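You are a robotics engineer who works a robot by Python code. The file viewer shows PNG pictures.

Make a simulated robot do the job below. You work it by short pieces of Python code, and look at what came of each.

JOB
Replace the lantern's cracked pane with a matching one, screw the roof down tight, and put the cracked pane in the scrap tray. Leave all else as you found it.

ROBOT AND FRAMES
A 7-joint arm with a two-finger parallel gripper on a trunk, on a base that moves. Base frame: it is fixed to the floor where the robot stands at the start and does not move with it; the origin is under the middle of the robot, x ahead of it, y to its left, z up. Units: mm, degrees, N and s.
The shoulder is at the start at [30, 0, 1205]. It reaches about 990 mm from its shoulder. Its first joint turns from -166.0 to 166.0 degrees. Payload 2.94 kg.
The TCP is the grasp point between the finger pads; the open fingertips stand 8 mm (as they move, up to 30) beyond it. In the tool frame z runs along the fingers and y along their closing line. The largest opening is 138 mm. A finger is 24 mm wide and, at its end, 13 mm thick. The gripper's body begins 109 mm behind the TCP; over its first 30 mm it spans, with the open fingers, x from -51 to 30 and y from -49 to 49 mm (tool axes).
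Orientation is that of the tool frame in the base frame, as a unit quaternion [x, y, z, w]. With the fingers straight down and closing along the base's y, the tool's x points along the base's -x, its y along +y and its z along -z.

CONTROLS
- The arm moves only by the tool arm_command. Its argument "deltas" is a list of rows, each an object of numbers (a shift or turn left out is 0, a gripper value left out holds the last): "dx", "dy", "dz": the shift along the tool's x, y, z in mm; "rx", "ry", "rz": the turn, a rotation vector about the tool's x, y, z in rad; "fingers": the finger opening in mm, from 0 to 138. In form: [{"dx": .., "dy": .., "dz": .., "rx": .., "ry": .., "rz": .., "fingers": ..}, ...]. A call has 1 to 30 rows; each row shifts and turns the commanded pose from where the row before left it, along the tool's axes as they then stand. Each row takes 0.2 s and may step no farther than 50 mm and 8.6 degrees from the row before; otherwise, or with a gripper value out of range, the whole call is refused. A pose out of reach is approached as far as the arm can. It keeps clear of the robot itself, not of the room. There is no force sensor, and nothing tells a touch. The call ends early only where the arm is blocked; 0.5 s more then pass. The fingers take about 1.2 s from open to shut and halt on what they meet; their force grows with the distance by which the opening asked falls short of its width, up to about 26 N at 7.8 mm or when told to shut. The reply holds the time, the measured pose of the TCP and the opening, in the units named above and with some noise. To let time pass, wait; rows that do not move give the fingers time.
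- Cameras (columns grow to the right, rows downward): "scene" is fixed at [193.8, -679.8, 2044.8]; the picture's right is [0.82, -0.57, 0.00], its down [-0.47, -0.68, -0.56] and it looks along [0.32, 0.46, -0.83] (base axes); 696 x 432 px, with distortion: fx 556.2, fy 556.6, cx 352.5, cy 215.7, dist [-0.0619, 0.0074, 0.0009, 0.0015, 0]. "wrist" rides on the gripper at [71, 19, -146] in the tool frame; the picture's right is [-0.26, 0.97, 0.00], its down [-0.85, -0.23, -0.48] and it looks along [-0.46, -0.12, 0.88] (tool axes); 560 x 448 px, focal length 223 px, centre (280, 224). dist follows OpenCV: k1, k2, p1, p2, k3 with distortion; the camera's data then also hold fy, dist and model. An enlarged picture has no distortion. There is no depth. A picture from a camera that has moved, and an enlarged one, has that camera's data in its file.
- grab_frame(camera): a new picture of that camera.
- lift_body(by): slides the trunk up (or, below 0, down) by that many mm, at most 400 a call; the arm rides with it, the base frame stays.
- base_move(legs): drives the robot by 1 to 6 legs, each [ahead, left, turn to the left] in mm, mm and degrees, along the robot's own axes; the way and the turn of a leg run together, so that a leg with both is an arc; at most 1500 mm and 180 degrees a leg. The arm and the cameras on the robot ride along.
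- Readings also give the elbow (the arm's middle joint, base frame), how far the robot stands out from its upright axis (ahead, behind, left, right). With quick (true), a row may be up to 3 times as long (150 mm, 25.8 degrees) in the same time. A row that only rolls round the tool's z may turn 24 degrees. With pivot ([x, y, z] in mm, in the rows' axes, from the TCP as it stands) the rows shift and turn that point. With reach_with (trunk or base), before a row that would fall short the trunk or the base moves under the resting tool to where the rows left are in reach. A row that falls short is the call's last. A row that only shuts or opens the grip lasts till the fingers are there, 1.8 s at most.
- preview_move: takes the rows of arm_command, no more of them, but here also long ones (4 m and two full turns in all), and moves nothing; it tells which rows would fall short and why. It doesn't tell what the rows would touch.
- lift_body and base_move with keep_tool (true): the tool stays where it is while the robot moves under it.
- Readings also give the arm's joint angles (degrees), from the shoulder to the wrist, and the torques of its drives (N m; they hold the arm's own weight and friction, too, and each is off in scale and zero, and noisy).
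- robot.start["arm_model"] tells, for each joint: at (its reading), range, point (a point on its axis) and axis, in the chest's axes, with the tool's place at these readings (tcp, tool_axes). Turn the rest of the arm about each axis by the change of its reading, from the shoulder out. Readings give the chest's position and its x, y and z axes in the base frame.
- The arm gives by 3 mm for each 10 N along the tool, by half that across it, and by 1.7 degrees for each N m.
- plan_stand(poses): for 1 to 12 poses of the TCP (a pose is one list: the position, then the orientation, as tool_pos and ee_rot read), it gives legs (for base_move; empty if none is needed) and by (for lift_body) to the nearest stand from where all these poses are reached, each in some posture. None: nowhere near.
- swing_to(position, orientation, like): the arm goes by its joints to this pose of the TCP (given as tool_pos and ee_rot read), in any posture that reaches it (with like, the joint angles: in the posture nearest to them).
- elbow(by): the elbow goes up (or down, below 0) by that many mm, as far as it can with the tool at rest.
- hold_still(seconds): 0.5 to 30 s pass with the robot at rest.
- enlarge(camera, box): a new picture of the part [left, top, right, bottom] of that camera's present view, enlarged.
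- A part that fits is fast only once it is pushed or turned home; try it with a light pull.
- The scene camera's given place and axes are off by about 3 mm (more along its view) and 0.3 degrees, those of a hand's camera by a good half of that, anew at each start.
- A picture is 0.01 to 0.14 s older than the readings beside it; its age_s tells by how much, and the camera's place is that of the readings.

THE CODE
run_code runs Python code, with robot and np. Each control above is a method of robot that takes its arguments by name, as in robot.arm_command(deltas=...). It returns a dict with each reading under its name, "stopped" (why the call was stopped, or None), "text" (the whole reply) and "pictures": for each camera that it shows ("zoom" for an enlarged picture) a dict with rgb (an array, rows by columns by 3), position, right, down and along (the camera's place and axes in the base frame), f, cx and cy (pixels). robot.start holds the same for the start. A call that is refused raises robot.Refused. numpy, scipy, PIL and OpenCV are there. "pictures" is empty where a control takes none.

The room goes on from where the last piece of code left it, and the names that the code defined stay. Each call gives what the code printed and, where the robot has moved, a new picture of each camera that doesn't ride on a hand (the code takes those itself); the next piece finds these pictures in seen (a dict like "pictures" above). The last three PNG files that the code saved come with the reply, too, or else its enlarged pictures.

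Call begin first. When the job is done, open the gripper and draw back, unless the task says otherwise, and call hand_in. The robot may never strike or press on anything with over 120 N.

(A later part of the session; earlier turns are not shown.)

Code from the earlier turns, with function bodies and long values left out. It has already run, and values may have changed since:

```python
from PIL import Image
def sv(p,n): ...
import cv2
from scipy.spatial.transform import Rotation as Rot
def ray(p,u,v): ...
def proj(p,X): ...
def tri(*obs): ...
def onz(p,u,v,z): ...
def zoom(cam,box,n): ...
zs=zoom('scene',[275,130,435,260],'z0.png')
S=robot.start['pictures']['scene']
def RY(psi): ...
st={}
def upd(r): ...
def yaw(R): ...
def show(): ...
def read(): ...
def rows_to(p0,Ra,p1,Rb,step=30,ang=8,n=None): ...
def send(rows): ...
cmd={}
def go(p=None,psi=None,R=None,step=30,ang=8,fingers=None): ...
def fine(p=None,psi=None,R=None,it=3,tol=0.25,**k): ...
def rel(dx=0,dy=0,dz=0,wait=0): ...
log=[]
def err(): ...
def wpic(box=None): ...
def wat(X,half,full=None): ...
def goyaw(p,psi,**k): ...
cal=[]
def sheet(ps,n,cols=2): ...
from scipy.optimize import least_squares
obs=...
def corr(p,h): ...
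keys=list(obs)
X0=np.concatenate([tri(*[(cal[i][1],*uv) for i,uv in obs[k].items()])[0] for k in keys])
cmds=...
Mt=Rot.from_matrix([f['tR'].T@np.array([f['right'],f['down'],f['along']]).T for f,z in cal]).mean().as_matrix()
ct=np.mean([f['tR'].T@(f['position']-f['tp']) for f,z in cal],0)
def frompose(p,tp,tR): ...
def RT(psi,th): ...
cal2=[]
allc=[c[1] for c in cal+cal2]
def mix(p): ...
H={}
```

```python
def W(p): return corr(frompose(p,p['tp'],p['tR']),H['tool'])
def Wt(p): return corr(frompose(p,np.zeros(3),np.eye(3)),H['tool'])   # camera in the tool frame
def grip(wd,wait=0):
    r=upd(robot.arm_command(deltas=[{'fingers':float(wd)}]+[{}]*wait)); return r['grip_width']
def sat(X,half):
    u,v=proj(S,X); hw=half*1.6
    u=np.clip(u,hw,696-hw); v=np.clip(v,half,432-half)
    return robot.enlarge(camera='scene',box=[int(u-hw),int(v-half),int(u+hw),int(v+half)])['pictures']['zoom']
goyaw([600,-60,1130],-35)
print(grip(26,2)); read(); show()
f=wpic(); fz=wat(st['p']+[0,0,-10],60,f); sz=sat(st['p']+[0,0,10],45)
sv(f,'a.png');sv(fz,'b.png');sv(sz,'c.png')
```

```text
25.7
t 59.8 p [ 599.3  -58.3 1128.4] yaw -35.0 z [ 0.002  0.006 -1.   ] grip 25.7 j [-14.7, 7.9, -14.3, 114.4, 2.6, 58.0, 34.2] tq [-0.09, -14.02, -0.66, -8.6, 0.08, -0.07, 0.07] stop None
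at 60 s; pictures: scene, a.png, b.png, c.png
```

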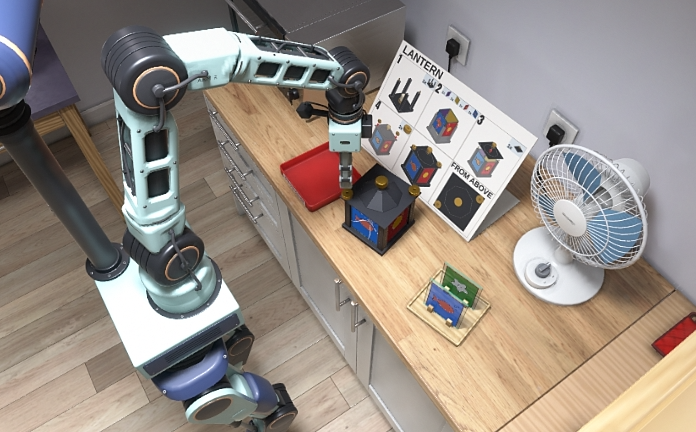

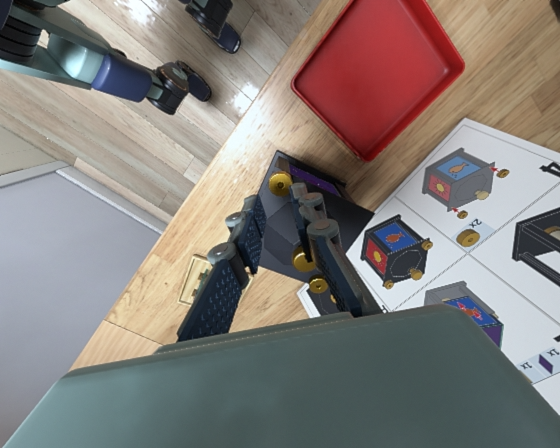

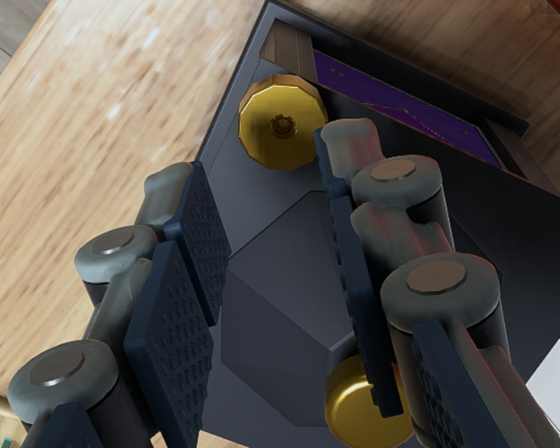

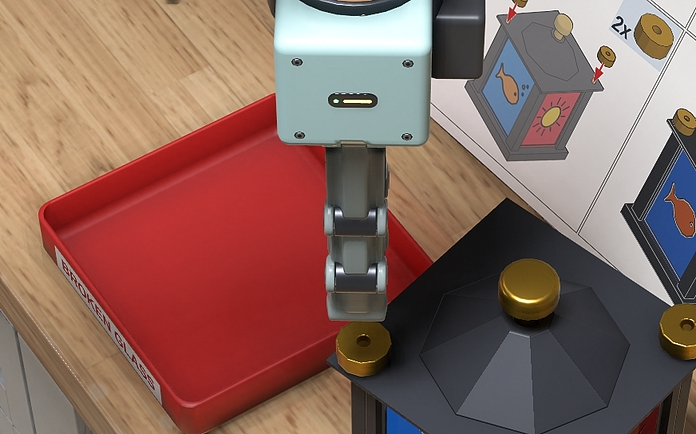

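```python
def onplane(p,u,v,P0,n):
    o,d=ray(p,u,v); n=np.array(n,float); return (o+d*((np.array(P0)-o)@n)/(d@n)).round(1)
T=Wt(fz); print(T['position'])
for uv in [(200,161),(231,254),(181,226),(215,325)]: print('L',onplane(T,*uv,[0,-12.85,0],[0,1,0]),onplane(T,*uv,[12,0,0],[1,0,0]),onplane(T,*uv,[-12,0,0],[1,0,0]))
for uv in [(315,131),(333,178)]: print('R',onplane(T,*uv,[12,0,0],[1,0,0]))
# scene: outer tip edge of the near finger
Rr=st['R'];pp=st['p']
for uv in [(330,319),(384,319)]:
    X=onplane(sz,*uv,pp+Rr@[0,-25.8,0],Rr[:,1]); print('scene tip',(Rr.T@(X-pp)).round(1))
# scene camera check
for nm,X,uv in [('A',[603.1,-58.5,1047.5],(322,208)),('B',[732.5,-135,1047.5],(547,197)),('K',[714.4,-17.7,1035.7],(423,111)),('F',[621,-176,1035.7],(447,329))]:
    print(nm,proj(zs,X).round(1),uv)
a=[W(c) for c in allc]
for uv in [(268,81),(177,127),(150,231),(186,318),(274,350),(358,315),(393,229),(362,127)]:
    X=onz(a[4],*uv,1035.7); print(X,np.hypot(X[0]-667.8,X[1]+96.8).round(1),np.degrees(np.arctan2(X[1]+96.8,X[0]-667.8)).round(1))
print('knob top',tri((a[0],273,249),(a[2],266,262),(a[3],269,271),(a[6],275,270),(a[8],309,352),(a[9],304,353),(a[10],292,351)))
for i,uv in [(8,(297,302)),(9,(299,301)),(10,(287,302))]:
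    o,d=ray(a[i],*uv); t=-((o[:2]-[667.8,-96.8])@d[:2])/(d[:2]@d[:2]); print('dome top', [ (o+d*tt).round(1) for tt in (t-12,t)])
```

```text
[  70.46182105   21.66857772 -144.22022565]
L [ 11.7 -12.8  29.4] [ 12.  -12.7  28.5] [-12.  -26.8  99.4]
L [-11.8 -12.8  28.5] [ 12.   -2.9 -21.5] [-12.  -12.9  28.9]
L [ 13.  -12.8  -7. ] [ 12.  -13.4  -4.6] [-12.  -27.9  52.7]
L [ -7.9 -12.8  -8.7] [ 12.   -4.1 -43.1] [-12.  -14.7  -1.6]
R [12.  13.4 28.3]
R [12.  15.8 -0.3]
scene tip [  8.8 -25.8  28.7]
scene tip [-15.1 -25.8  28.3]
A [319.  208.2] (322, 208)
B [541.6 196.1] (547, 197)
K [417.4 108.3] (423, 111)
F [443.3 326.2] (447, 329)
[ 692.5  -53.8 1035.7] 49.6 60.1
[ 655.1  -48.5 1035.7] 49.9 104.7
[ 624.4  -72.2 1035.7] 49.9 150.5
[ 617.  -107.6 1035.7] 51.9 -168.0
[ 642.5 -138.7 1035.7] 48.9 -121.1
[ 681.7 -144.3 1035.7] 49.5 -73.7
[ 709.8 -121.7 1035.7] 48.8 -30.7
[ 715.5  -84.2 1035.7] 49.3 14.8
knob top (array([ 667.9,  -96.9, 1085.2]), [0.4, 0.6, 1.1, 0.5, 1.8, 1.4, 1.1])
dome top [array([ 669.7, -106.8, 1061.7]), array([ 669.8,  -96.8, 1055.1])]
dome top [array([ 657.7,  -95.7, 1061.7]), array([ 667.6,  -94.7, 1054.9])]
dome top [array([ 668.4,  -86.8, 1064.4]), array([ 669.1,  -96.7, 1057.7])]
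at 60 s; pictures: none, as the robot has not moved
```

```python
def circ(c,r,n=48): 
    t=np.linspace(0,2*np.pi,n+1); return np.array(c)+np.c_[r*np.cos(t),r*np.sin(t),0*t]
def draw(p,curves,col=(0,255,0),im=None):
    im=np.ascontiguousarray(p['rgb']).copy() if im is None else im
    for c in curves:
        c=np.atleast_2d(c); uv=np.array([proj(p,X) for X in c])
        if len(c)==1: cv2.circle(im,tuple(int(x) for x in np.round(uv[0]*16)),24,col,-1,cv2.LINE_AA,4)
        else: cv2.polylines(im,[np.round(uv*16).astype(np.int32)],False,col,1,cv2.LINE_AA,4)
    return im
def svi(im,n): Image.fromarray(im).save(n)
NA=np.array([603.1,-58.5,1047.5]); NB=np.array([732.5,-135.0,1047.5])
grip(42)
goyaw([NA[0],NA[1],1110],-145)
go([NA[0],NA[1],1090]); read(); show(); print(err())
z=W(wat(NA,38)); svi(draw(z,[circ(NA,13),NA]),'a.png'); sv(z,'b.png')
```

```text
t 64.6 p [ 602.2  -59.1 1089.7] yaw -144.7 z [ 0.001  0.004 -1.   ] grip 41.6 j [-22.8, 12.1, -23.6, 117.1, 6.5, 52.0, 140.5] tq [0.2, -14.57, -1.31, -8.25, 0.08, 0.01, 0.03] stop None
[-0.9  -0.6  -0.3   0.25 -0.04  0.28]
at 65 s; pictures: scene, a.png, b.png
```

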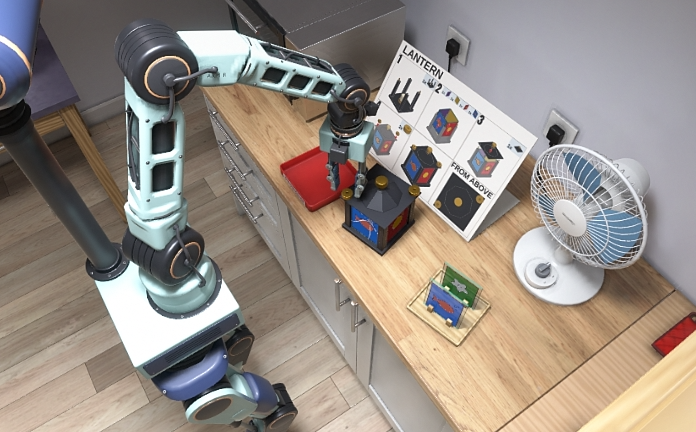

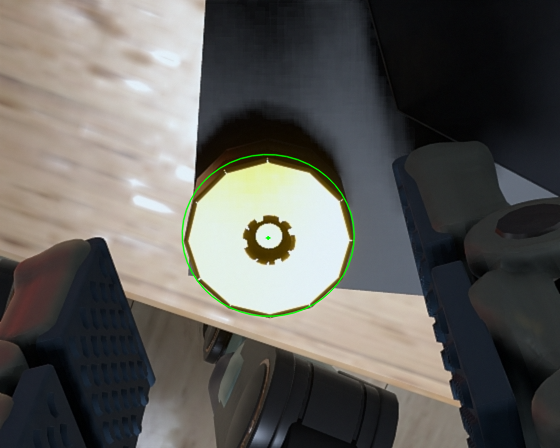

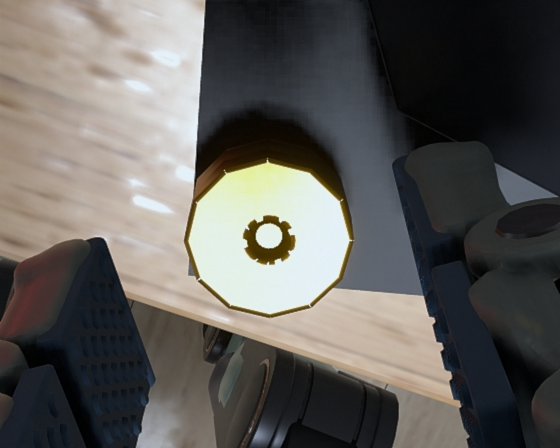

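```python
cmd['p']=cmd['p']+[-0.6,-0.1,-0.2]
ZG=1068.0
go([NA[0],NA[1],ZG],step=8); read(); show()
z0=W(wat(NA,60))
print('grip',grip(0,1)); read(); show()
z1=W(wat(NA,60))
def turn(dpsi,dz=0,ang=8,xy=None):
    p=cmd['p']+[0,0,dz]
    if xy is not None: p[:2]=xy
    goyaw(p,cmd['psi']+dpsi,ang=ang)
for i in range(3):
    turn(10,0.05,ang=4); show()
z2=W(wat(NA,60))
LC=np.array([667.8,-96.8]); LY=14.4
def LP(a,b,z,c=None,y=None):
    c=LC if c is None else c; y=np.radians(LY if y is None else y)
    return np.array([c[0]+a*np.cos(y)-b*np.sin(y),c[1]+a*np.sin(y)+b*np.cos(y),z])
def sq(h,z): return np.array([LP(-h,-h,z),LP(h,-h,z),LP(h,h,z),LP(-h,h,z),LP(-h,-h,z)])
sheet([draw(z,[circ(NA,13),sq(65,1035.7)]) for z in (z0,z1,z2)],'a.png')
```

```text
t 65.7 p [ 601.3  -58.3 1069.1] yaw -144.7 z [ 0.001  0.003 -1.   ] grip 41.6 j [-22.4, 14.0, -23.3, 118.5, 7.6, 48.7, 139.7] tq [-0.98, -13.67, -1.46, -6.68, 0.1, -0.45, 0.08] stop None
grip 25.3
t 67.0 p [ 602.4  -57.7 1068.3] yaw -144.7 z [-0.001  0.004 -1.   ] grip 25.3 j [-22.3, 14.3, -23.2, 118.4, 7.8, 48.6, 139.5] tq [0.59, -15.38, -1.59, -6.91, 0.09, 0.73, 0.1] stop None
t 67.9 p [ 602.   -58.  1068.3] yaw -135.3 z [ 0.  0. -1.] grip 24.5 j [-21.0, 14.2, -21.7, 118.4, 7.2, 48.6, 130.5] tq [0.54, -15.83, -0.97, -7.69, 0.02, 0.07, 0.0] stop None
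t 69.2 p [ 602.1  -58.  1068.3] yaw -125.2 z [-0.002  0.004 -1.   ] grip 24.5 j [-19.6, 14.1, -20.1, 118.4, 6.6, 48.6, 121.0] tq [-0.35, -18.7, -1.47, -9.2, 0.08, -0.05, 0.13] stop None
t 70.1 p [ 602.2  -58.  1068.3] yaw -115.1 z [-0.003  0.005 -1.   ] grip 24.5 j [-18.3, 14.0, -18.6, 118.3, 6.1, 48.7, 111.4] tq [0.38, -19.15, -0.97, -10.03, 0.1, -0.24, 0.09] stop None
at 70 s; pictures: scene, a.png
```

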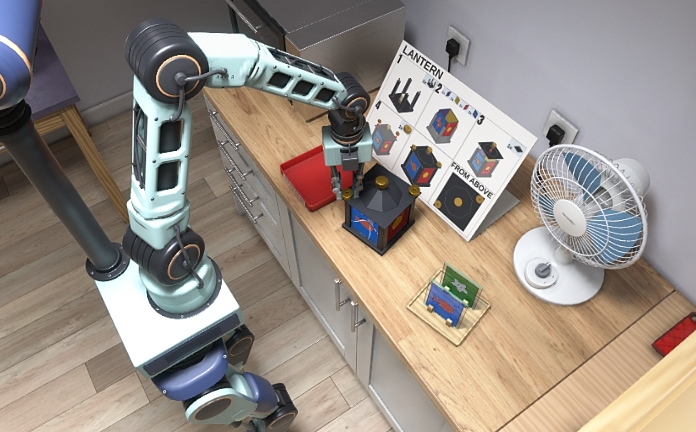

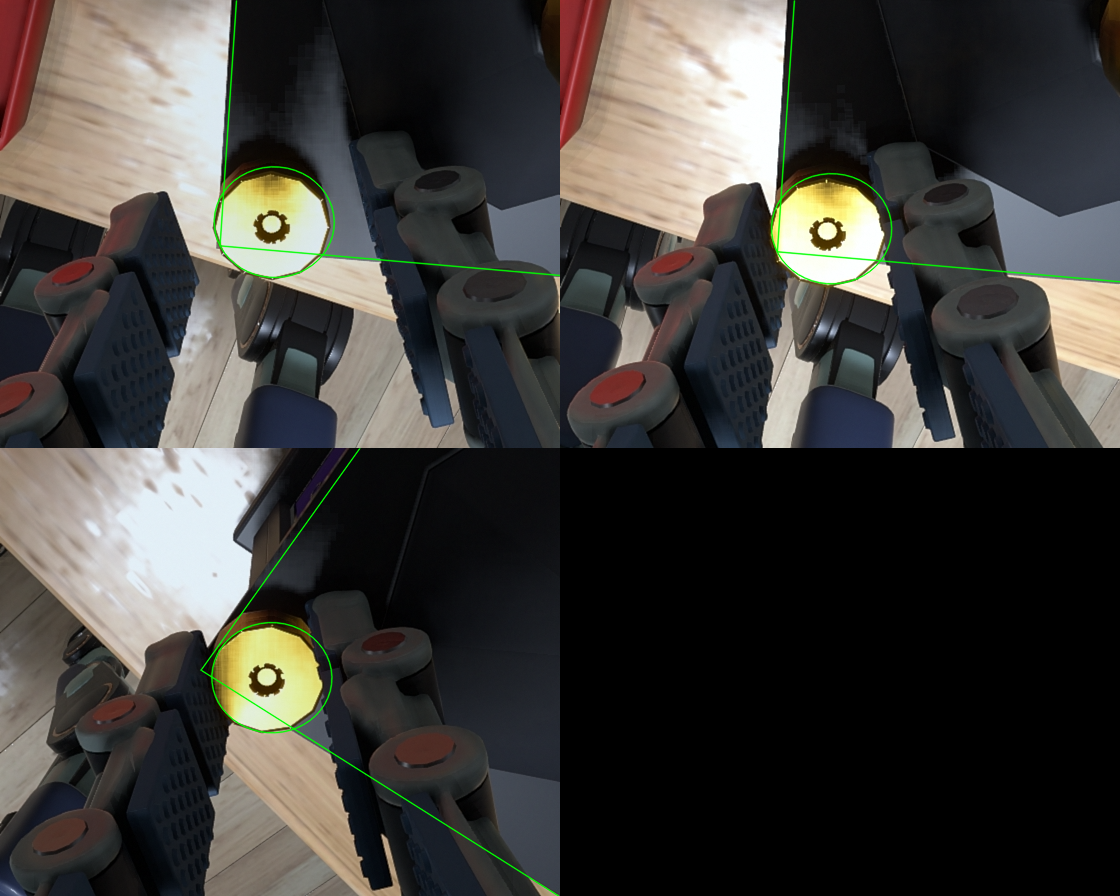

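```python
def brief(): 
    r=st['r']; print('psi %.0f'%cmd['psi'],'cmdz %.1f'%cmd['p'][2],st['p'],'g',r['grip_width'],'j7',r['joint angles'][6],'tq',r['joint torques'])
for i in range(6):
    turn(45,0.2,ang=8); brief()
z2=W(wat(NA,60))
svi(draw(z2,[circ(NA,13),sq(65,1035.7)]),'a.png')
```

```text
psi -70 cmdz 1068.3 [ 602.3  -58.  1068.5] g 24.5 j7 68.1 tq [0.66, -18.99, -0.65, -10.35, 0.14, -0.33, -0.02]
psi -25 cmdz 1068.5 [ 602.3  -57.8 1068.6] g 24.5 j7 25.6 tq [0.44, -18.95, -0.7, -10.08, 0.09, -0.14, 0.02]
psi 20 cmdz 1068.8 [ 602.3  -57.7 1068.7] g 24.5 j7 -17.7 tq [0.28, -17.45, -0.06, -9.18, 0.12, -0.27, 0.01]
psi 65 cmdz 1069.0 [ 601.4  -57.2 1069. ] g 24.5 j7 -61.0 tq [0.49, -17.25, 0.17, -8.84, 0.04, -0.16, 0.05]
psi 110 cmdz 1069.2 [ 601.3  -57.2 1069.1] g 24.5 j7 -104.1 tq [0.41, -17.06, 0.65, -8.76, 0.09, -0.18, 0.02]
psi 155 cmdz 1069.4 [ 601.2  -57.2 1069.2] g 24.5 j7 -146.6 tq [-0.04, -16.53, 0.91, -8.61, 0.0, -0.15, 0.05]
at 79 s; pictures: scene, a.png
```

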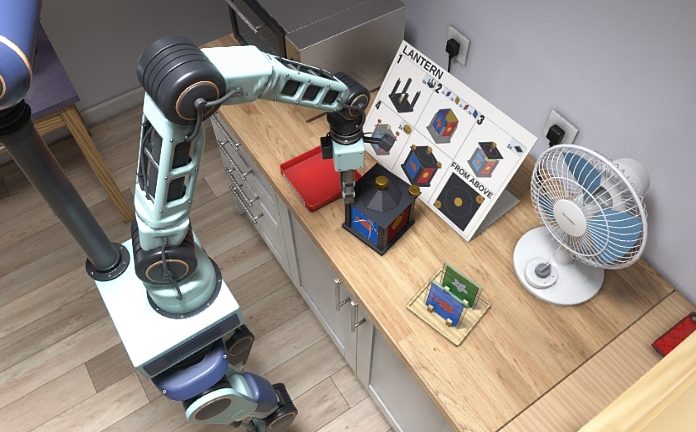

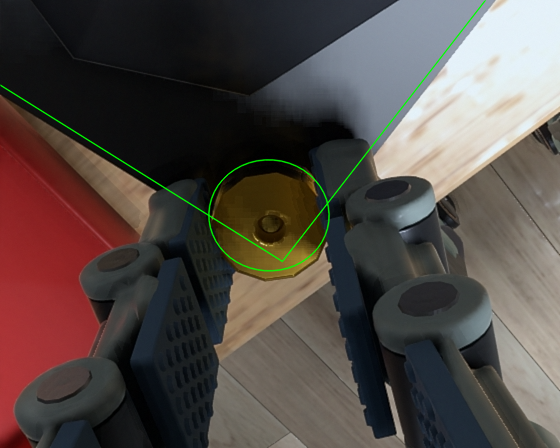

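```python
grip(40,1)
go(cmd['p']+[0,0,20],step=10); read()
za=W(wat(NA,36))
goyaw(None,0,ang=8); read()
zb=W(wat(NA,36))
goyaw(None,-145,ang=8); read()
zc=W(wat(NA,36))
sz=sat(NA,36)
sheet([draw(z,[NA]) for z in (za,zb,zc)]+[sz['rgb'][:,68:628]],'a.png')
```

```text
at 92 s; pictures: scene, a.png
```

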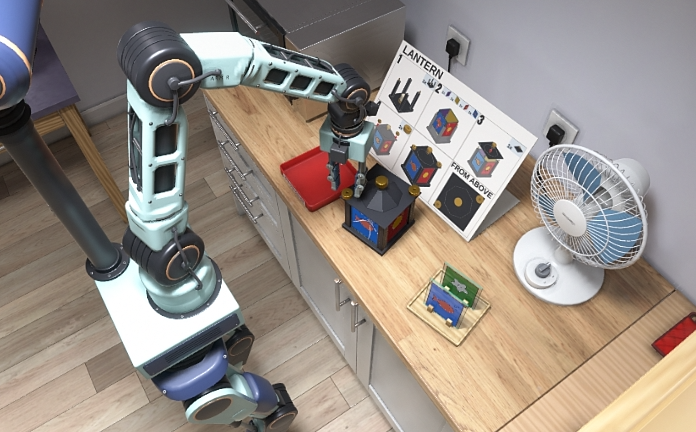

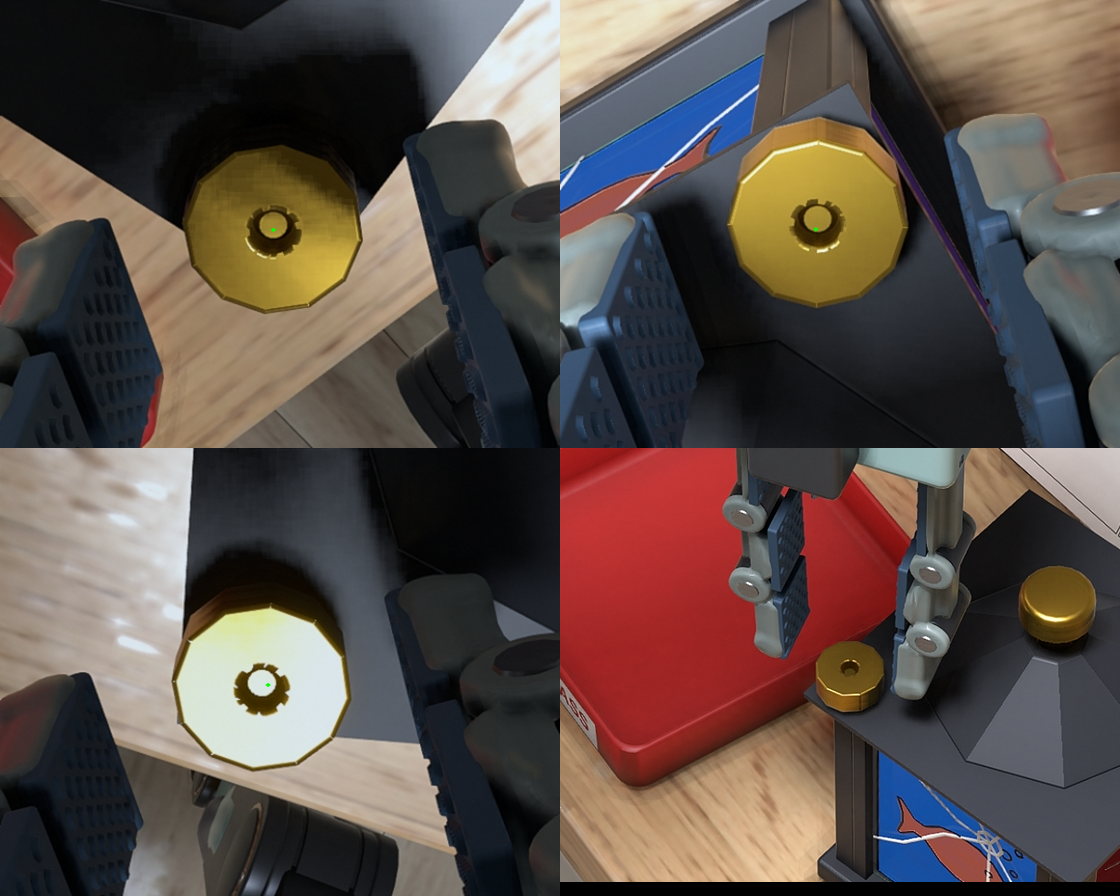

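```python
from scipy.ndimage import map_coordinates, gaussian_filter
def projN(p,X):
    X=np.asarray(X,float)-p['position']
    c=np.stack([X@p['right'],X@p['down'],X@p['along']],-1)
    return np.stack([p['cx']+p['f']*c[...,0]/c[...,2],p['cy']+p['f']*c[...,1]/c[...,2]],-1)
def rect(p,c,half,ppm=10,ex=(1,0,0),ey=(0,-1,0),hy=None):
    hy=half if hy is None else hy
    a=np.arange(-half*ppm,half*ppm+1)/ppm; b=np.arange(-hy*ppm,hy*ppm+1)/ppm
    X=np.array(c,float)+a[None,:,None]*np.array(ex,float)+b[:,None,None]*np.array(ey,float)
    uv=projN(p,X).astype(np.float32)
    return cv2.remap(p['rgb'],uv[...,0],uv[...,1],cv2.INTER_CUBIC)
def findnut(p,c,rng=4):
    im=rect(p,c,20).astype(float); g=gaussian_filter(im,(1.2,1.2,0))
    gy,gx=np.gradient(g,axis=(0,1))
    t=np.linspace(0,2*np.pi,96,endpoint=False); best=None
    offs=np.arange(-rng*10,rng*10+1,1)
    Sx=np.zeros((len(offs),len(offs)))
    for r,wt in ((122,.5),(125,.5),(128,.5),(38,.5),(41,.5)):
        for a in t:
            G=np.sqrt(np.abs(gx*np.cos(a)+gy*np.sin(a)).sum(2)) if False else None
            x0=int(round(200+r*np.cos(a)));y0=int(round(200+r*np.sin(a)))
            sl=(slice(y0-rng*10,y0+rng*10+1),slice(x0-rng*10,x0+rng*10+1))
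            Sx+=wt*np.sqrt(np.abs(gx[sl]*np.cos(a)+gy[sl]*np.sin(a)).sum(2))
    i,j=np.unravel_index(Sx.argmax(),Sx.shape)
    return np.array([c[0]+offs[j]/10,c[1]-offs[i]/10,c[2]])
for zz in (za,zb,zc): print(findnut(zz,NA+[0,0,0.8]))
go([602.3,-58.0,1069.0],step=8); print(grip(0,1)); brief()
for i in range(3):
    turn(100,0.3,ang=8); brief()
zp0=W(wat(NA,36))
go(cmd['p']+[0,0,2.5]); read(); brief()
zp1=W(wat(NA,36))
go(cmd['p']-[0,0,2.5]); read(); brief()
sheet([zp0,zp1],'a.png')
```

```text
[ 603.2  -58.4 1048.3]
[ 602.3  -58.  1048.3]
[ 602.5  -57.7 1048.3]
25.8
psi -145 cmdz 1069.0 [ 602.1  -58.2 1068.2] g 25.8 j7 142.0 tq [-1.07, -14.24, -0.16, -7.09, 0.42, 0.71, 0.05]
psi -45 cmdz 1069.3 [ 602.1  -58.4 1068.8] g 25.8 j7 46.9 tq [-1.96, -15.35, 2.02, -4.45, 0.75, 1.72, 0.04]
psi 55 cmdz 1069.6 [ 602.9  -57.8 1069.5] g 25.8 j7 -49.1 tq [-0.9, -13.29, 0.19, -5.18, 0.16, 1.02, 0.12]
psi 155 cmdz 1069.9 [ 601.9  -57.2 1070.3] g 25.8 j7 -145.2 tq [-0.26, -13.8, 1.6, -6.13, 0.21, 0.62, -0.01]
psi 155 cmdz 1072.4 [ 601.9  -57.2 1070.3] g 25.8 j7 -145.2 tq [-0.24, -16.85, 1.2, -9.24, 0.15, 0.14, 0.03]
psi 155 cmdz 1069.9 [ 601.9  -57.2 1070.3] g 25.8 j7 -145.1 tq [-0.83, -15.28, 1.7, -6.78, 0.32, 0.37, 0.09]
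at 104 s; pictures: scene, a.png
```

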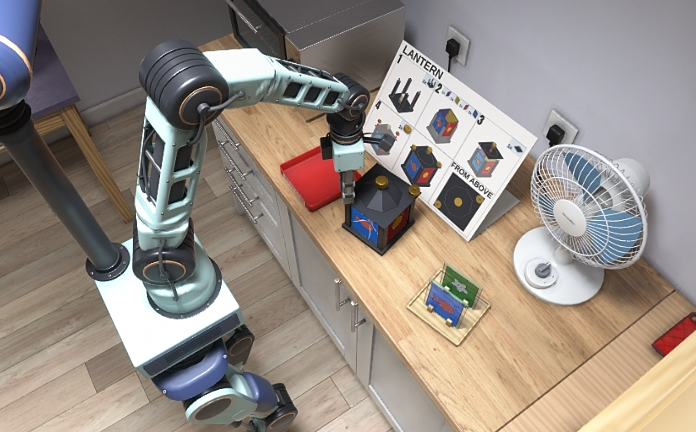

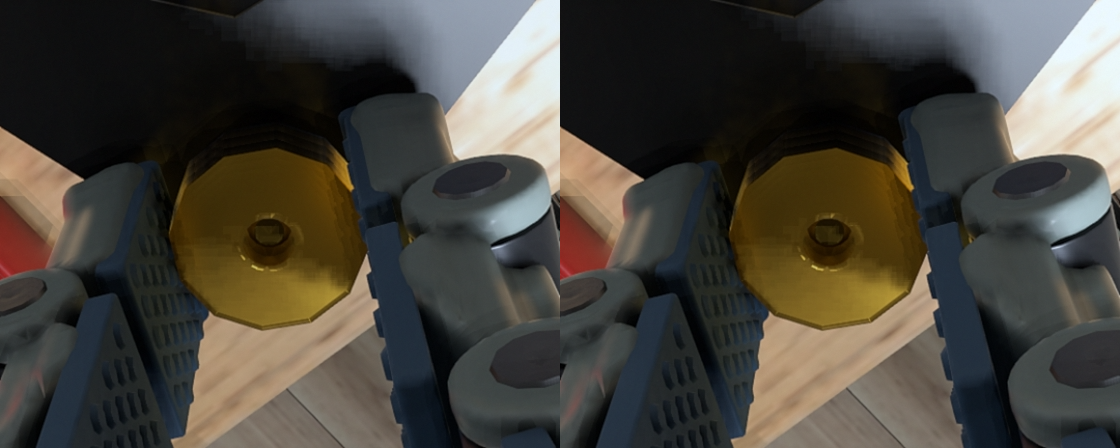

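```python
def rewind(N,psi,up=14,op=38):
    grip(op,1)
    go([cmd['p'][0],cmd['p'][1],N[2]+20.5+up],step=10); read()
    c1=findnut(W(wat(N,36)),N)
    goyaw(None,psi,ang=8); read()
    z=W(wat(N,36)); c2=findnut(z,N)
    print('nut',c1,c2)
    return (c1+c2)/2,z
def unscrew(N,total=300,pitch=2.5,n=4):
    go([N[0],N[1],N[2]+20.5],step=8); grip(0,1); brief()
    for i in range(n):
        turn(total/n,pitch*total/n/360,ang=8); brief()
def pulltest(N,d=2.5):
    a=st['p'][2]
    go(cmd['p']+[0,0,d]); read(); brief(); b=st['p'][2]
    return b-a
NA1,z=rewind(NA+[0,0,3],-145)
unscrew(NA1)
dz=pulltest(NA1); print('rose',dz)
zp1=W(wat(NA1,36))
sheet([z,zp1],'a.png')
```

```text
nut [ 601.6  -58.9 1050.5] [ 602.8  -58.5 1050.5]
psi -145 cmdz 1071.0 [ 601.7  -58.9 1068.2] g 26.0 j7 143.2 tq [0.79, -15.62, -1.91, -8.16, -0.1, -0.34, 0.07]
psi -70 cmdz 1071.5 [ 603.5  -58.  1069.6] g 26.0 j7 71.2 tq [-1.37, -17.5, 1.45, -6.58, 0.47, 0.9, 0.02]
psi 5 cmdz 1072.0 [ 603.7  -57.9 1070.3] g 26.0 j7 -1.1 tq [-0.98, -18.15, 0.7, -6.69, 0.22, 1.42, -0.02]
psi 80 cmdz 1072.6 [ 601.7  -56.5 1070.6] g 26.0 j7 -73.0 tq [0.49, -17.04, 0.78, -7.93, 0.08, 1.1, 0.04]
psi 155 cmdz 1073.1 [ 602.4  -59.4 1070. ] g 26.0 j7 -144.5 tq [0.33, -18.6, 1.61, -11.49, -0.04, -0.2, 0.04]
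psi 155 cmdz 1075.6 [ 602.8  -58.3 1071.6] g 26.0 j7 -144.5 tq [-0.46, -20.57, 1.9, -10.63, 0.25, 0.33, 0.08]
rose 1.599999999999909
at 127 s; pictures: scene, a.png
```

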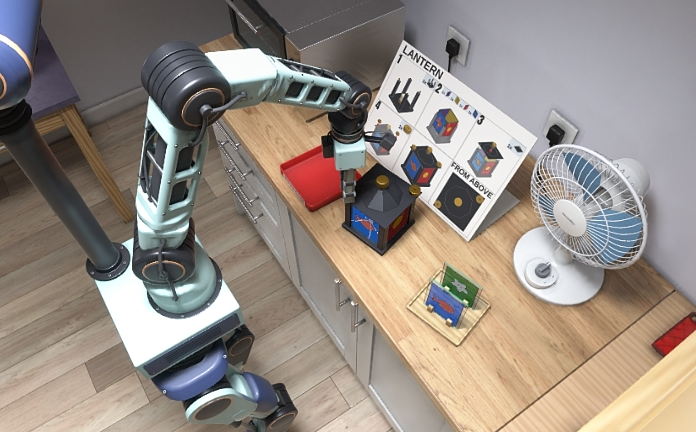

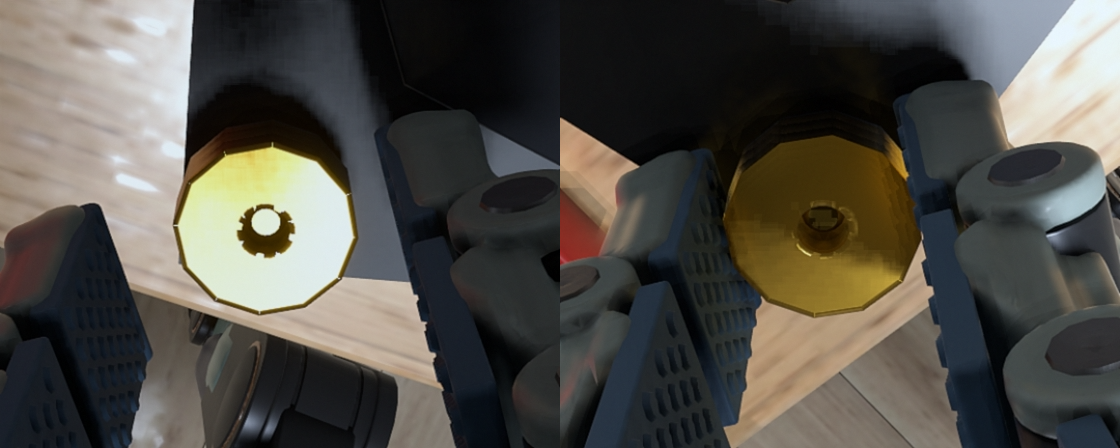

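```python
go([cmd['p'][0],cmd['p'][1],1070.5]); read(); brief()
grip(38,1); read(); brief()
go(cmd['p']+[0,0,18],step=10); read(); brief()
c1=findnut(W(wat(NA1,36)),NA1); print(c1)
goyaw([570,-70,1110],10)
go([560,-70,1075],R=RT(10,35)); read(); show()
z=W(wat(NA,38)); z2=W(wat([669,-98,1020],70))
sheet([z,draw(z2,[sq(65,1035.7),circ(NB,13)])],'a.png')
```

```text
psi 155 cmdz 1070.5 [ 601.7  -58.6 1070.3] g 26.0 j7 -144.3 tq [0.38, -16.71, 0.99, -9.23, -0.02, -0.29, 0.06]
psi 155 cmdz 1070.5 [ 602.3  -58.6 1070.7] g 38.1 j7 -144.0 tq [-0.12, -14.64, 0.84, -7.79, 0.09, -0.02, 0.03]
psi 155 cmdz 1088.5 [ 601.2  -58.6 1090.1] g 38.1 j7 -145.2 tq [-0.19, -13.83, 0.72, -7.8, 0.06, -0.03, 0.1]
[ 601.2  -58.7 1050.5]
t 137.6 p [ 563.4  -68.3 1084.8] yaw 10.0 z [ 0.447  0.084 -0.89 ] grip 38.1 j [-29.2, -9.7, -31.9, 146.7, 4.7, 15.2, -17.8] tq [0.5, -5.22, 0.71, -8.4, 0.08, -0.84, 0.13] stop None
at 138 s; pictures: scene, a.png
```

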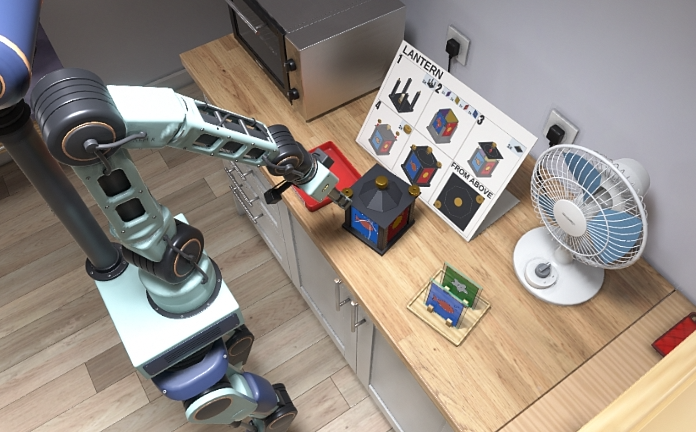

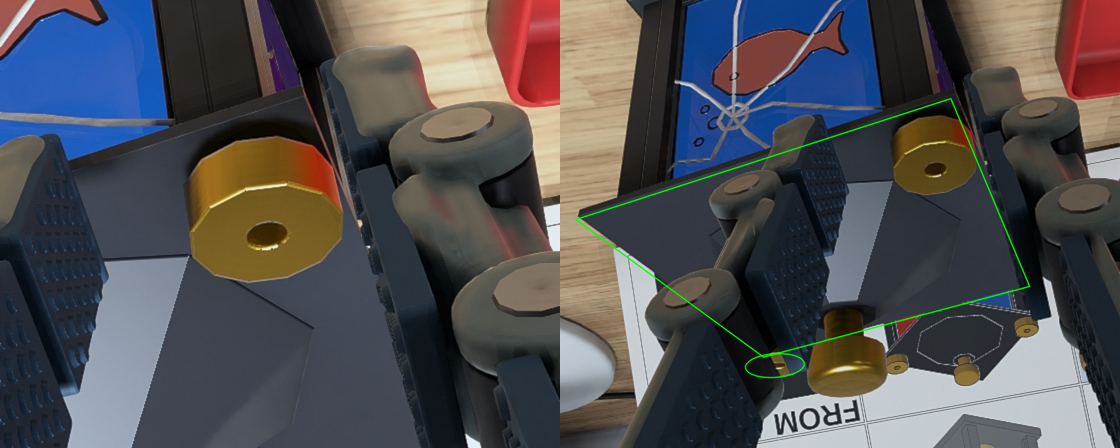

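```python
print(st['r']['text'])
print('nut top',onplane(z,267,236,[602,-58.5,0],[1,0,0]))
def sync():
    read(); cmd['p']=st['p'].copy(); cmd['R']=st['R'].copy()
_go=go
def go(p=None,psi=None,R=None,step=30,ang=8,fingers=None,chk=True):
    r=_go(p,psi,R,step,ang,fingers)
    e=err()
    if chk and (np.linalg.norm(e[:3])>6 or np.linalg.norm(e[3:])>2.5):
        print('OFF',e,r['text']); raise RuntimeError('off target')
    return r
sync()
go([570,-70,1110],10); print(err())
E=[]
for p,psi in [([600,-60,1110],-20),([602,-58,1100],-60),([602,-58,1105],-100),([602,-58,1100],-130),([602,-58,1090],-145)]:
    goyaw(p,psi); E.append(err()); print(E[-1])
print(np.mean(E,0))
```

```text
t: 137.6
tool_pos: [563.4, -68.3, 1084.8]
ee_rot: [-0.084, 0.969, 0.023, 0.233]
grip_width: 38.1
joint angles: [-29.2, -9.7, -31.9, 146.7, 4.7, 15.2, -17.8]
joint torques: [0.5, -5.22, 0.71, -8.4, 0.08, -0.84, 0.13]
elbow: [183.7, -102.2, 1566.0]
joints allow a turn about the tool's z of: [10.0, -230.0]
trunk travel left (down, up): [-425.0, 29.0]
robot x, y, heading: [170.1, -68.8, -0.0]
stands out: [420.0, 283.0, 283.0, 283.0]
chest position: [172.8, -69.8, 1205.6]
chest axes: [[1.0, -0.0001, 0.0], [0.0001, 1.0, 0.0], [0.0, 0.0, 1.0]]
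nut top [ 602.   -57.3 1051.1]
[-0.8  -1.7   1.2  -0.02  0.23 -0.02]
[ 0.1  -0.7  -1.2  -0.13 -0.09  0.08]
[ 0.1  -2.6   0.2  -0.14  0.21 -0.16]
[ 0.5  -1.5  -1.8   0.18  0.15 -0.07]
[ 1.   -1.8  -1.1   0.21  0.1   0.05]
[ 0.1  -1.3  -1.5   0.03 -0.11 -0.34]
[ 0.36  -1.58  -1.08   0.03   0.052 -0.088]
at 145 s; pictures: scene
```

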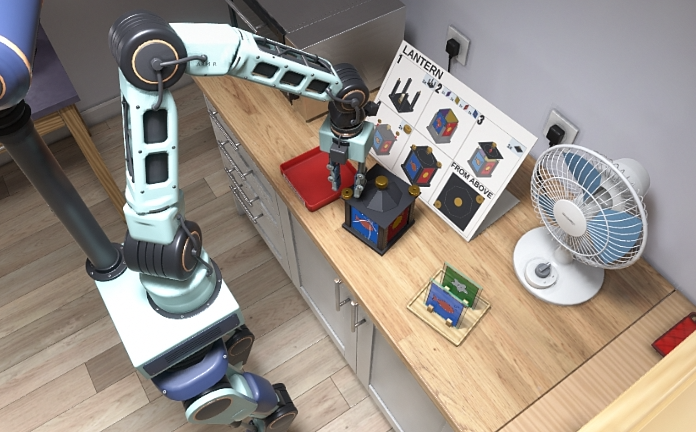

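```python
cmd['p']=cmd['p']+[0.25,-1.6,-0.7]
AM=robot.start['arm_model']
def fk(q):
    pts=[np.array(x,float) for x in AM['point']]; ax=[np.array(x,float) for x in AM['axis']]
    R=np.eye(3);t=np.zeros(3);P=[];A=[]
    for i in range(7):
        p=R@pts[i]+t;a=R@ax[i];P.append(p);A.append(a)
        Ri=Rot.from_rotvec(a/np.linalg.norm(a)*np.radians(q[i]-AM['at'][i])).as_matrix()
        R=Ri@R;t=Ri@(t-p)+p
    return R@np.array(AM['tcp'])+t,P,A
def Jv(q,ext=20):
    x,P,A=fk(q); x=x+A[6]*ext
    return np.array([np.cross(a,x-p) for p,a in zip(P,A)])/1000
def tq(n=2):
    T=[]
    for i in range(n): read(); T.append(st['r']['joint torques'])
    return np.mean(T,0)
def force(t0,n=2):
    """force that the tool exerts on the world, base frame"""
    t=tq(n); J=Jv(st['r']['joint angles'])
    wv=1/np.array([.5,.6,.4,.4,.15,.2,1e3])
    return np.linalg.lstsq(J*wv[:,None],(t-t0)*wv,rcond=None)[0].round(1)
print(fk(st['r']['joint angles'])[0]+st['r']['chest position'],st['p'])
T155=np.array([-0.15,-14.3,0.8,-7.8,0.07,-0.02,0.05])
def pull(t0,maxF=6,goal=5):
    z0=st['p'][2]; c0=cmd['p'][2]
    for i in range(7):
        F=force(t0); print('  cmd %.1f'%cmd['p'][2],st['p'],'F',F)
        if F[2]>maxF: break
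        if st['p'][2]-z0>goal: return True
        go(cmd['p']+[0,0,1.5])
    go([cmd['p'][0],cmd['p'][1],st['p'][2]]); return False
NA1=np.array([602.0,-58.5,1051.1])
unscrew(NA1,pitch=1.5)
print(pull(T155))
sv(W(wat(NA1,36)),'a.png')
```

```text
[ 602.4025442   -61.20985677 1091.00636145] [ 602.1  -59.3 1088.5]
psi -145 cmdz 1071.6 [ 600.3  -58.8 1072.1] g 23.8 j7 130.9 tq [1.17, -13.24, -4.14, -8.52, -0.22, -0.73, 0.07]
psi -70 cmdz 1071.9 [ 602.5  -59.2 1071.6] g 23.8 j7 62.0 tq [-0.38, -13.85, -0.73, -5.77, 0.18, 0.64, -0.01]
psi 5 cmdz 1072.2 [ 603.5  -57.9 1072.9] g 23.8 j7 -8.6 tq [0.57, -13.84, -0.88, -5.17, 0.03, 1.06, 0.05]
psi 80 cmdz 1072.5 [ 601.8  -57.5 1072.5] g 23.8 j7 -81.4 tq [2.14, -14.07, -1.89, -5.57, -0.38, 0.74, 0.05]
psi 155 cmdz 1072.8 [ 601.2  -57.4 1074.7] g 23.8 j7 -153.3 tq [1.61, -14.08, -1.43, -6.75, -0.38, 0.04, 0.0]
  cmd 1072.8 [ 601.1  -57.4 1074.7] F [-0.5 -3.5 -1.6]
  cmd 1074.3 [ 601.2  -57.4 1074.7] F [ 1.4 -2.7  4.8]
  cmd 1075.8 [ 601.2  -57.5 1074.8] F [ 0.1 -3.8  8. ]
False
at 160 s; pictures: scene, a.png
```

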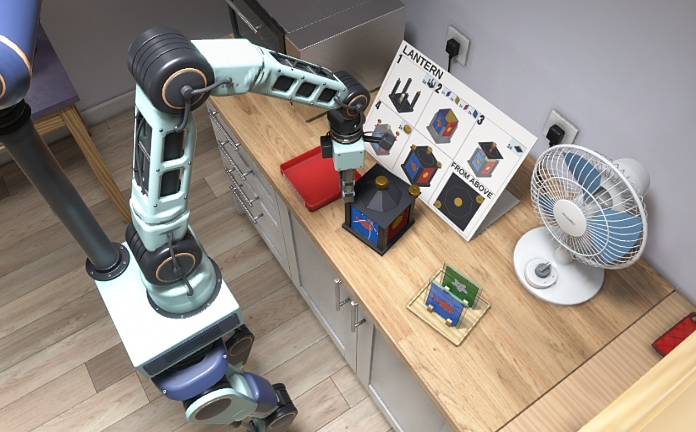

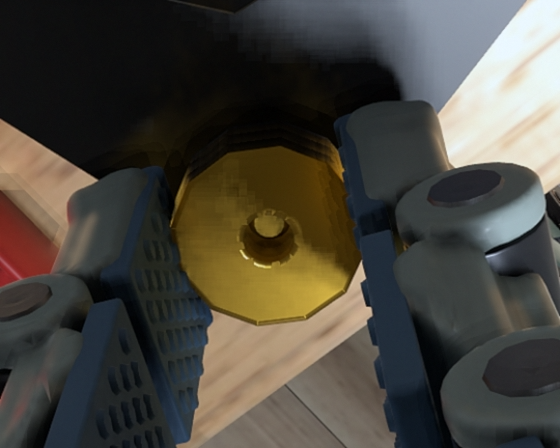

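```python
totA=1200
for k in range(2):
    NA1=NA1+[0,0,1.2]
    NA1,z=rewind(NA1,-145)
    unscrew(NA1,pitch=1.5); totA+=300
    fr=pull(T155); print(totA,fr)
    if fr: break
sheet([z,W(wat(NA1,36))],'a.png')
```

```text
nut [ 602.3  -59.7 1052.3] [ 601.4  -58.3 1052.3]
psi -145 cmdz 1072.8 [ 601.3  -59.2 1070.9] g 25.6 j7 133.9 tq [0.62, -13.82, -2.95, -8.23, -0.08, -0.4, 0.02]
psi -70 cmdz 1073.1 [ 603.1  -60.8 1070.9] g 25.6 j7 64.2 tq [-2.15, -15.25, 0.03, -5.88, 0.4, 0.99, -0.03]
psi 5 cmdz 1073.4 [ 603.4  -57.6 1072.9] g 25.6 j7 -7.7 tq [1.0, -15.24, -1.36, -6.32, -0.15, 1.24, 0.09]
psi 80 cmdz 1073.7 [ 602.3  -57.2 1072.1] g 25.6 j7 -79.8 tq [2.72, -15.49, -2.66, -6.95, -0.88, 0.34, 0.12]
psi 155 cmdz 1074.0 [ 601.2  -59.2 1073. ] g 25.6 j7 -152.6 tq [1.51, -16.77, -1.24, -8.51, -0.41, -0.73, 0.02]
  cmd 1074.0 [ 601.2  -59.2 1073. ] F [ 1.8 -2.9  2.1]
  cmd 1075.5 [ 600.1  -57.1 1073. ] F [ 0.6 -3.3  2.6]
  cmd 1077.0 [ 600.7  -58.1 1074.4] F [ 2.9 -3.1  3.1]
  cmd 1078.5 [ 602.   -57.9 1075.8] F [ 1.9 -2.3  3.7]
  cmd 1080.0 [ 599.7  -57.  1077.9] F [ 1.3 -3.5  3.8]
  cmd 1081.5 [ 601.2  -60.8 1080.1] F [-0.3 -0.6  1.6]
1500 True
at 188 s; pictures: scene, a.png
```

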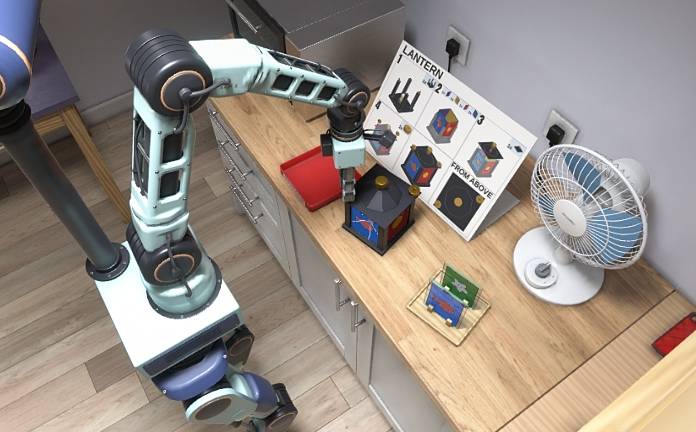

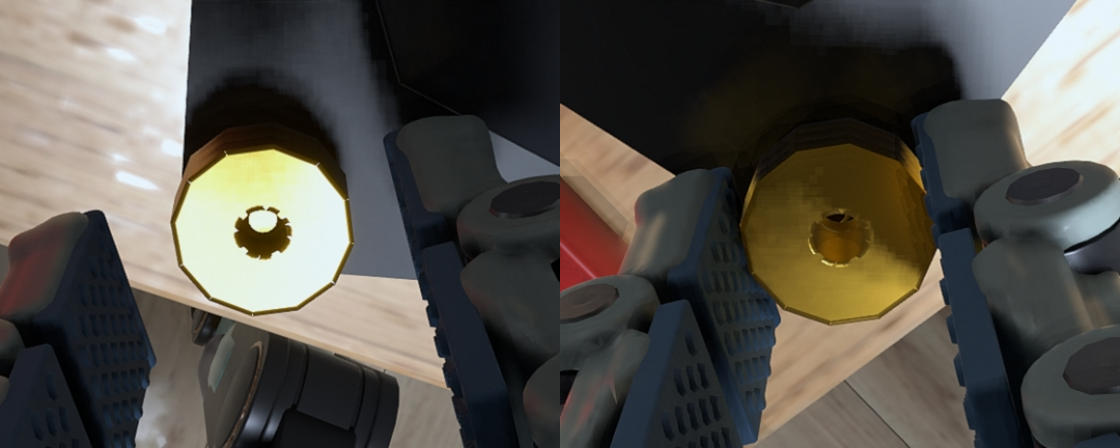

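```python
go(cmd['p']+[0,0,8],step=4); go([602,-58,1140],step=20); read(); print(st['r']['grip_width'])
goyaw([620,-240,1150],0); read()
f1=W(wpic()); z1=W(wpic([100,40,400,280]))
go([700,-420,1150]); read()
f2=W(wpic()); z2=W(wpic([150,40,450,280]))
sheet([f1,z1,f2,z2],'a.png')
```

```text
25.6
at 197 s; pictures: scene, a.png
```

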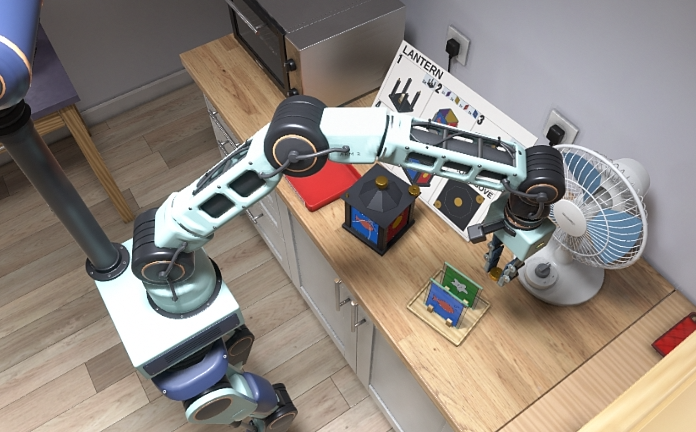

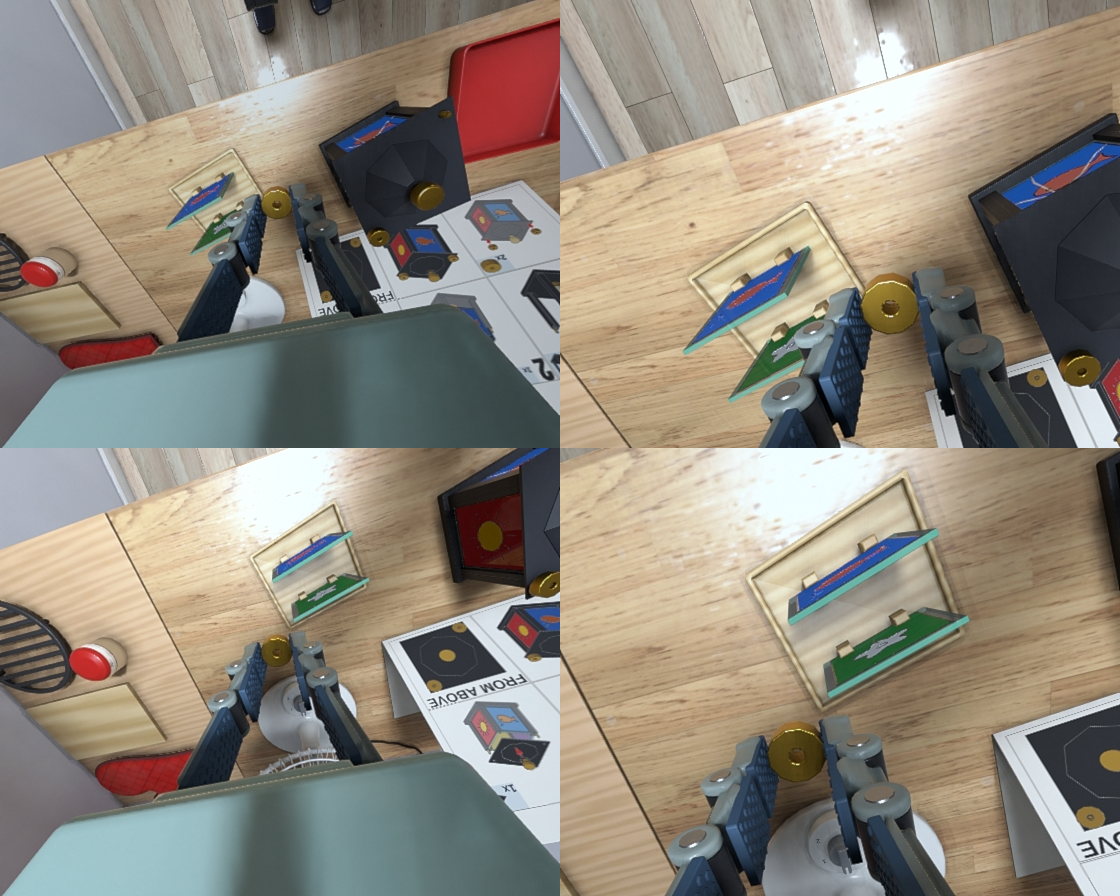

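```python
sift=cv2.SIFT_create(contrastThreshold=0.01)
def match(p,q,maxres=0.8):
    k1,d1=sift.detectAndCompute(cv2.cvtColor(p['rgb'],cv2.COLOR_RGB2GRAY),None);k2,d2=sift.detectAndCompute(cv2.cvtColor(q['rgb'],cv2.COLOR_RGB2GRAY),None)
    out=[]
    for m,n in cv2.BFMatcher().knnMatch(d1,d2,k=2):
        if m.distance<0.8*n.distance:
            X,r=tri((p,*k1[m.queryIdx].pt),(q,*k2[m.trainIdx].pt))
            if max(r)<maxres: out.append(X)
    return np.array(out)
# plane sweep for the counter height
def sweep(p,q,c,half,zs_):
    o=[]
    for zz in zs_:
        a=cv2.cvtColor(rect(p,[c[0],c[1],zz],half,2),cv2.COLOR_RGB2GRAY).astype(np.float32);b=cv2.cvtColor(rect(q,[c[0],c[1],zz],half,2),cv2.COLOR_RGB2GRAY).astype(np.float32)
        a-=gaussian_filter(a,6);b-=gaussian_filter(b,6)
        m=cv2.matchTemplate(a,b[4:-4,4:-4],cv2.TM_CCOEFF_NORMED); o.append((round(float(m[4,4]),2),round(float(m.max()),2)))
    return dict(zip(zs_,o))
print(sweep(z1,z2,(690,-250),25,list(range(896,914,2))))
print(sweep(z1,z2,(650,-500),30,list(range(896,914,2))))
print('pane top L',tri((z1,808-560,251),(z2,937-560,534-448)))
print('pane top R',tri((z1,685-560,351),(z2,790-560,620-448)))
print('green top R',tri((z1,730-560,398),(z2,828-560,694-448)),'L',onz(z2,968-560,621-448,1005))
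print('rack c',tri((z1,807-560,201),(z2,906-560,472-448)),tri((z1,687-560,277),(z2,746-560,577-448)))
print('seam',onz(f2,106,513-448,903),onz(f2,190,715-448,903))
print('base corners',onz(z1,969-560,193,915),onz(z1,1108-560,114,915),onz(z1,1026-560,311,903))
go([585,-245,1120]); go([585,-245,960]); show(); print(err())
```

```text
{896: (0.08, 0.08), 898: (0.05, 0.08), 900: (0.02, 0.08), 902: (-0.01, 0.07), 904: (-0.02, 0.08), 906: (-0.02, 0.07), 908: (-0.02, 0.07), 910: (-0.02, 0.05), 912: (-0.01, 0.03)}
{896: (0.25, 0.75), 898: (0.51, 0.76), 900: (0.7, 0.79), 902: (0.76, 0.85), 904: (0.65, 0.9), 906: (0.41, 0.93), 908: (0.12, 0.92), 910: (-0.14, 0.91), 912: (-0.32, 0.89)}
pane top L (array([ 628.6, -309.8,  963.9]), [8.5, 8.5])
pane top R (array([ 655.8, -413.3, 1020.5]), [0.6, 0.6])
green top R (array([ 706.1, -401.9, 1017.7]), [0.6, 0.6]) L [ 688.3 -304.8 1005. ]
rack c (array([ 591.3, -310.5,  913.5]), [2.0, 2.0]) (array([ 625.1, -443.9,  917.8]), [1.6, 1.6])
seam [ 520.1 -623.2  903. ] [ 884.6 -672.7  903. ]
base corners [ 620.2 -173.4  915. ] [590.4 -55.6 915. ] [ 751.4 -136.6  903. ]
t 201.1 p [ 583.8 -247.1  957.6] yaw 0.1 z [ 0.004  0.    -1.   ] grip 25.6 j [12.2, 29.1, -14.8, 118.9, 13.3, 33.4, -36.6] tq [-0.07, -19.54, -2.2, -5.74, 0.07, -0.11, 0.03] stop None
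[-1.2  -2.1  -2.4   0.   -0.23  0.11]
at 201 s; pictures: scene
```

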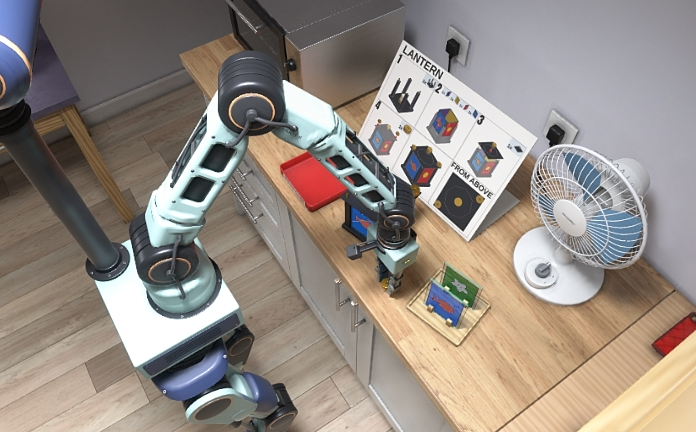

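```python
def down(zmin,step=1.5,maxF=4,t0=None,verbose=True):
    if t0 is None: t0=tq(3)
    while cmd['p'][2]-step>=zmin-1e-6:
        go(cmd['p']-[0,0,step]); F=force(t0)
        if verbose: print('  cmd %.1f'%cmd['p'][2],st['p'],'F',F)
        if F[2]<-maxF: return True
    return False
go([585,-245,946],step=7)
print(down(928))
sv(W(wat(st['p']-[0,0,25],45)),'a.png')
```

```text
cmd 944.5 [ 584.1 -245.9  942.6] F [-0.2  0.1  1.2]
  cmd 943.0 [ 583.9 -245.4  941.9] F [-0.3  0.2 -1.1]
  cmd 941.5 [ 584.  -245.4  941.8] F [ 1.7 -1.1 -6.7]
True
at 206 s; pictures: scene, a.png
```

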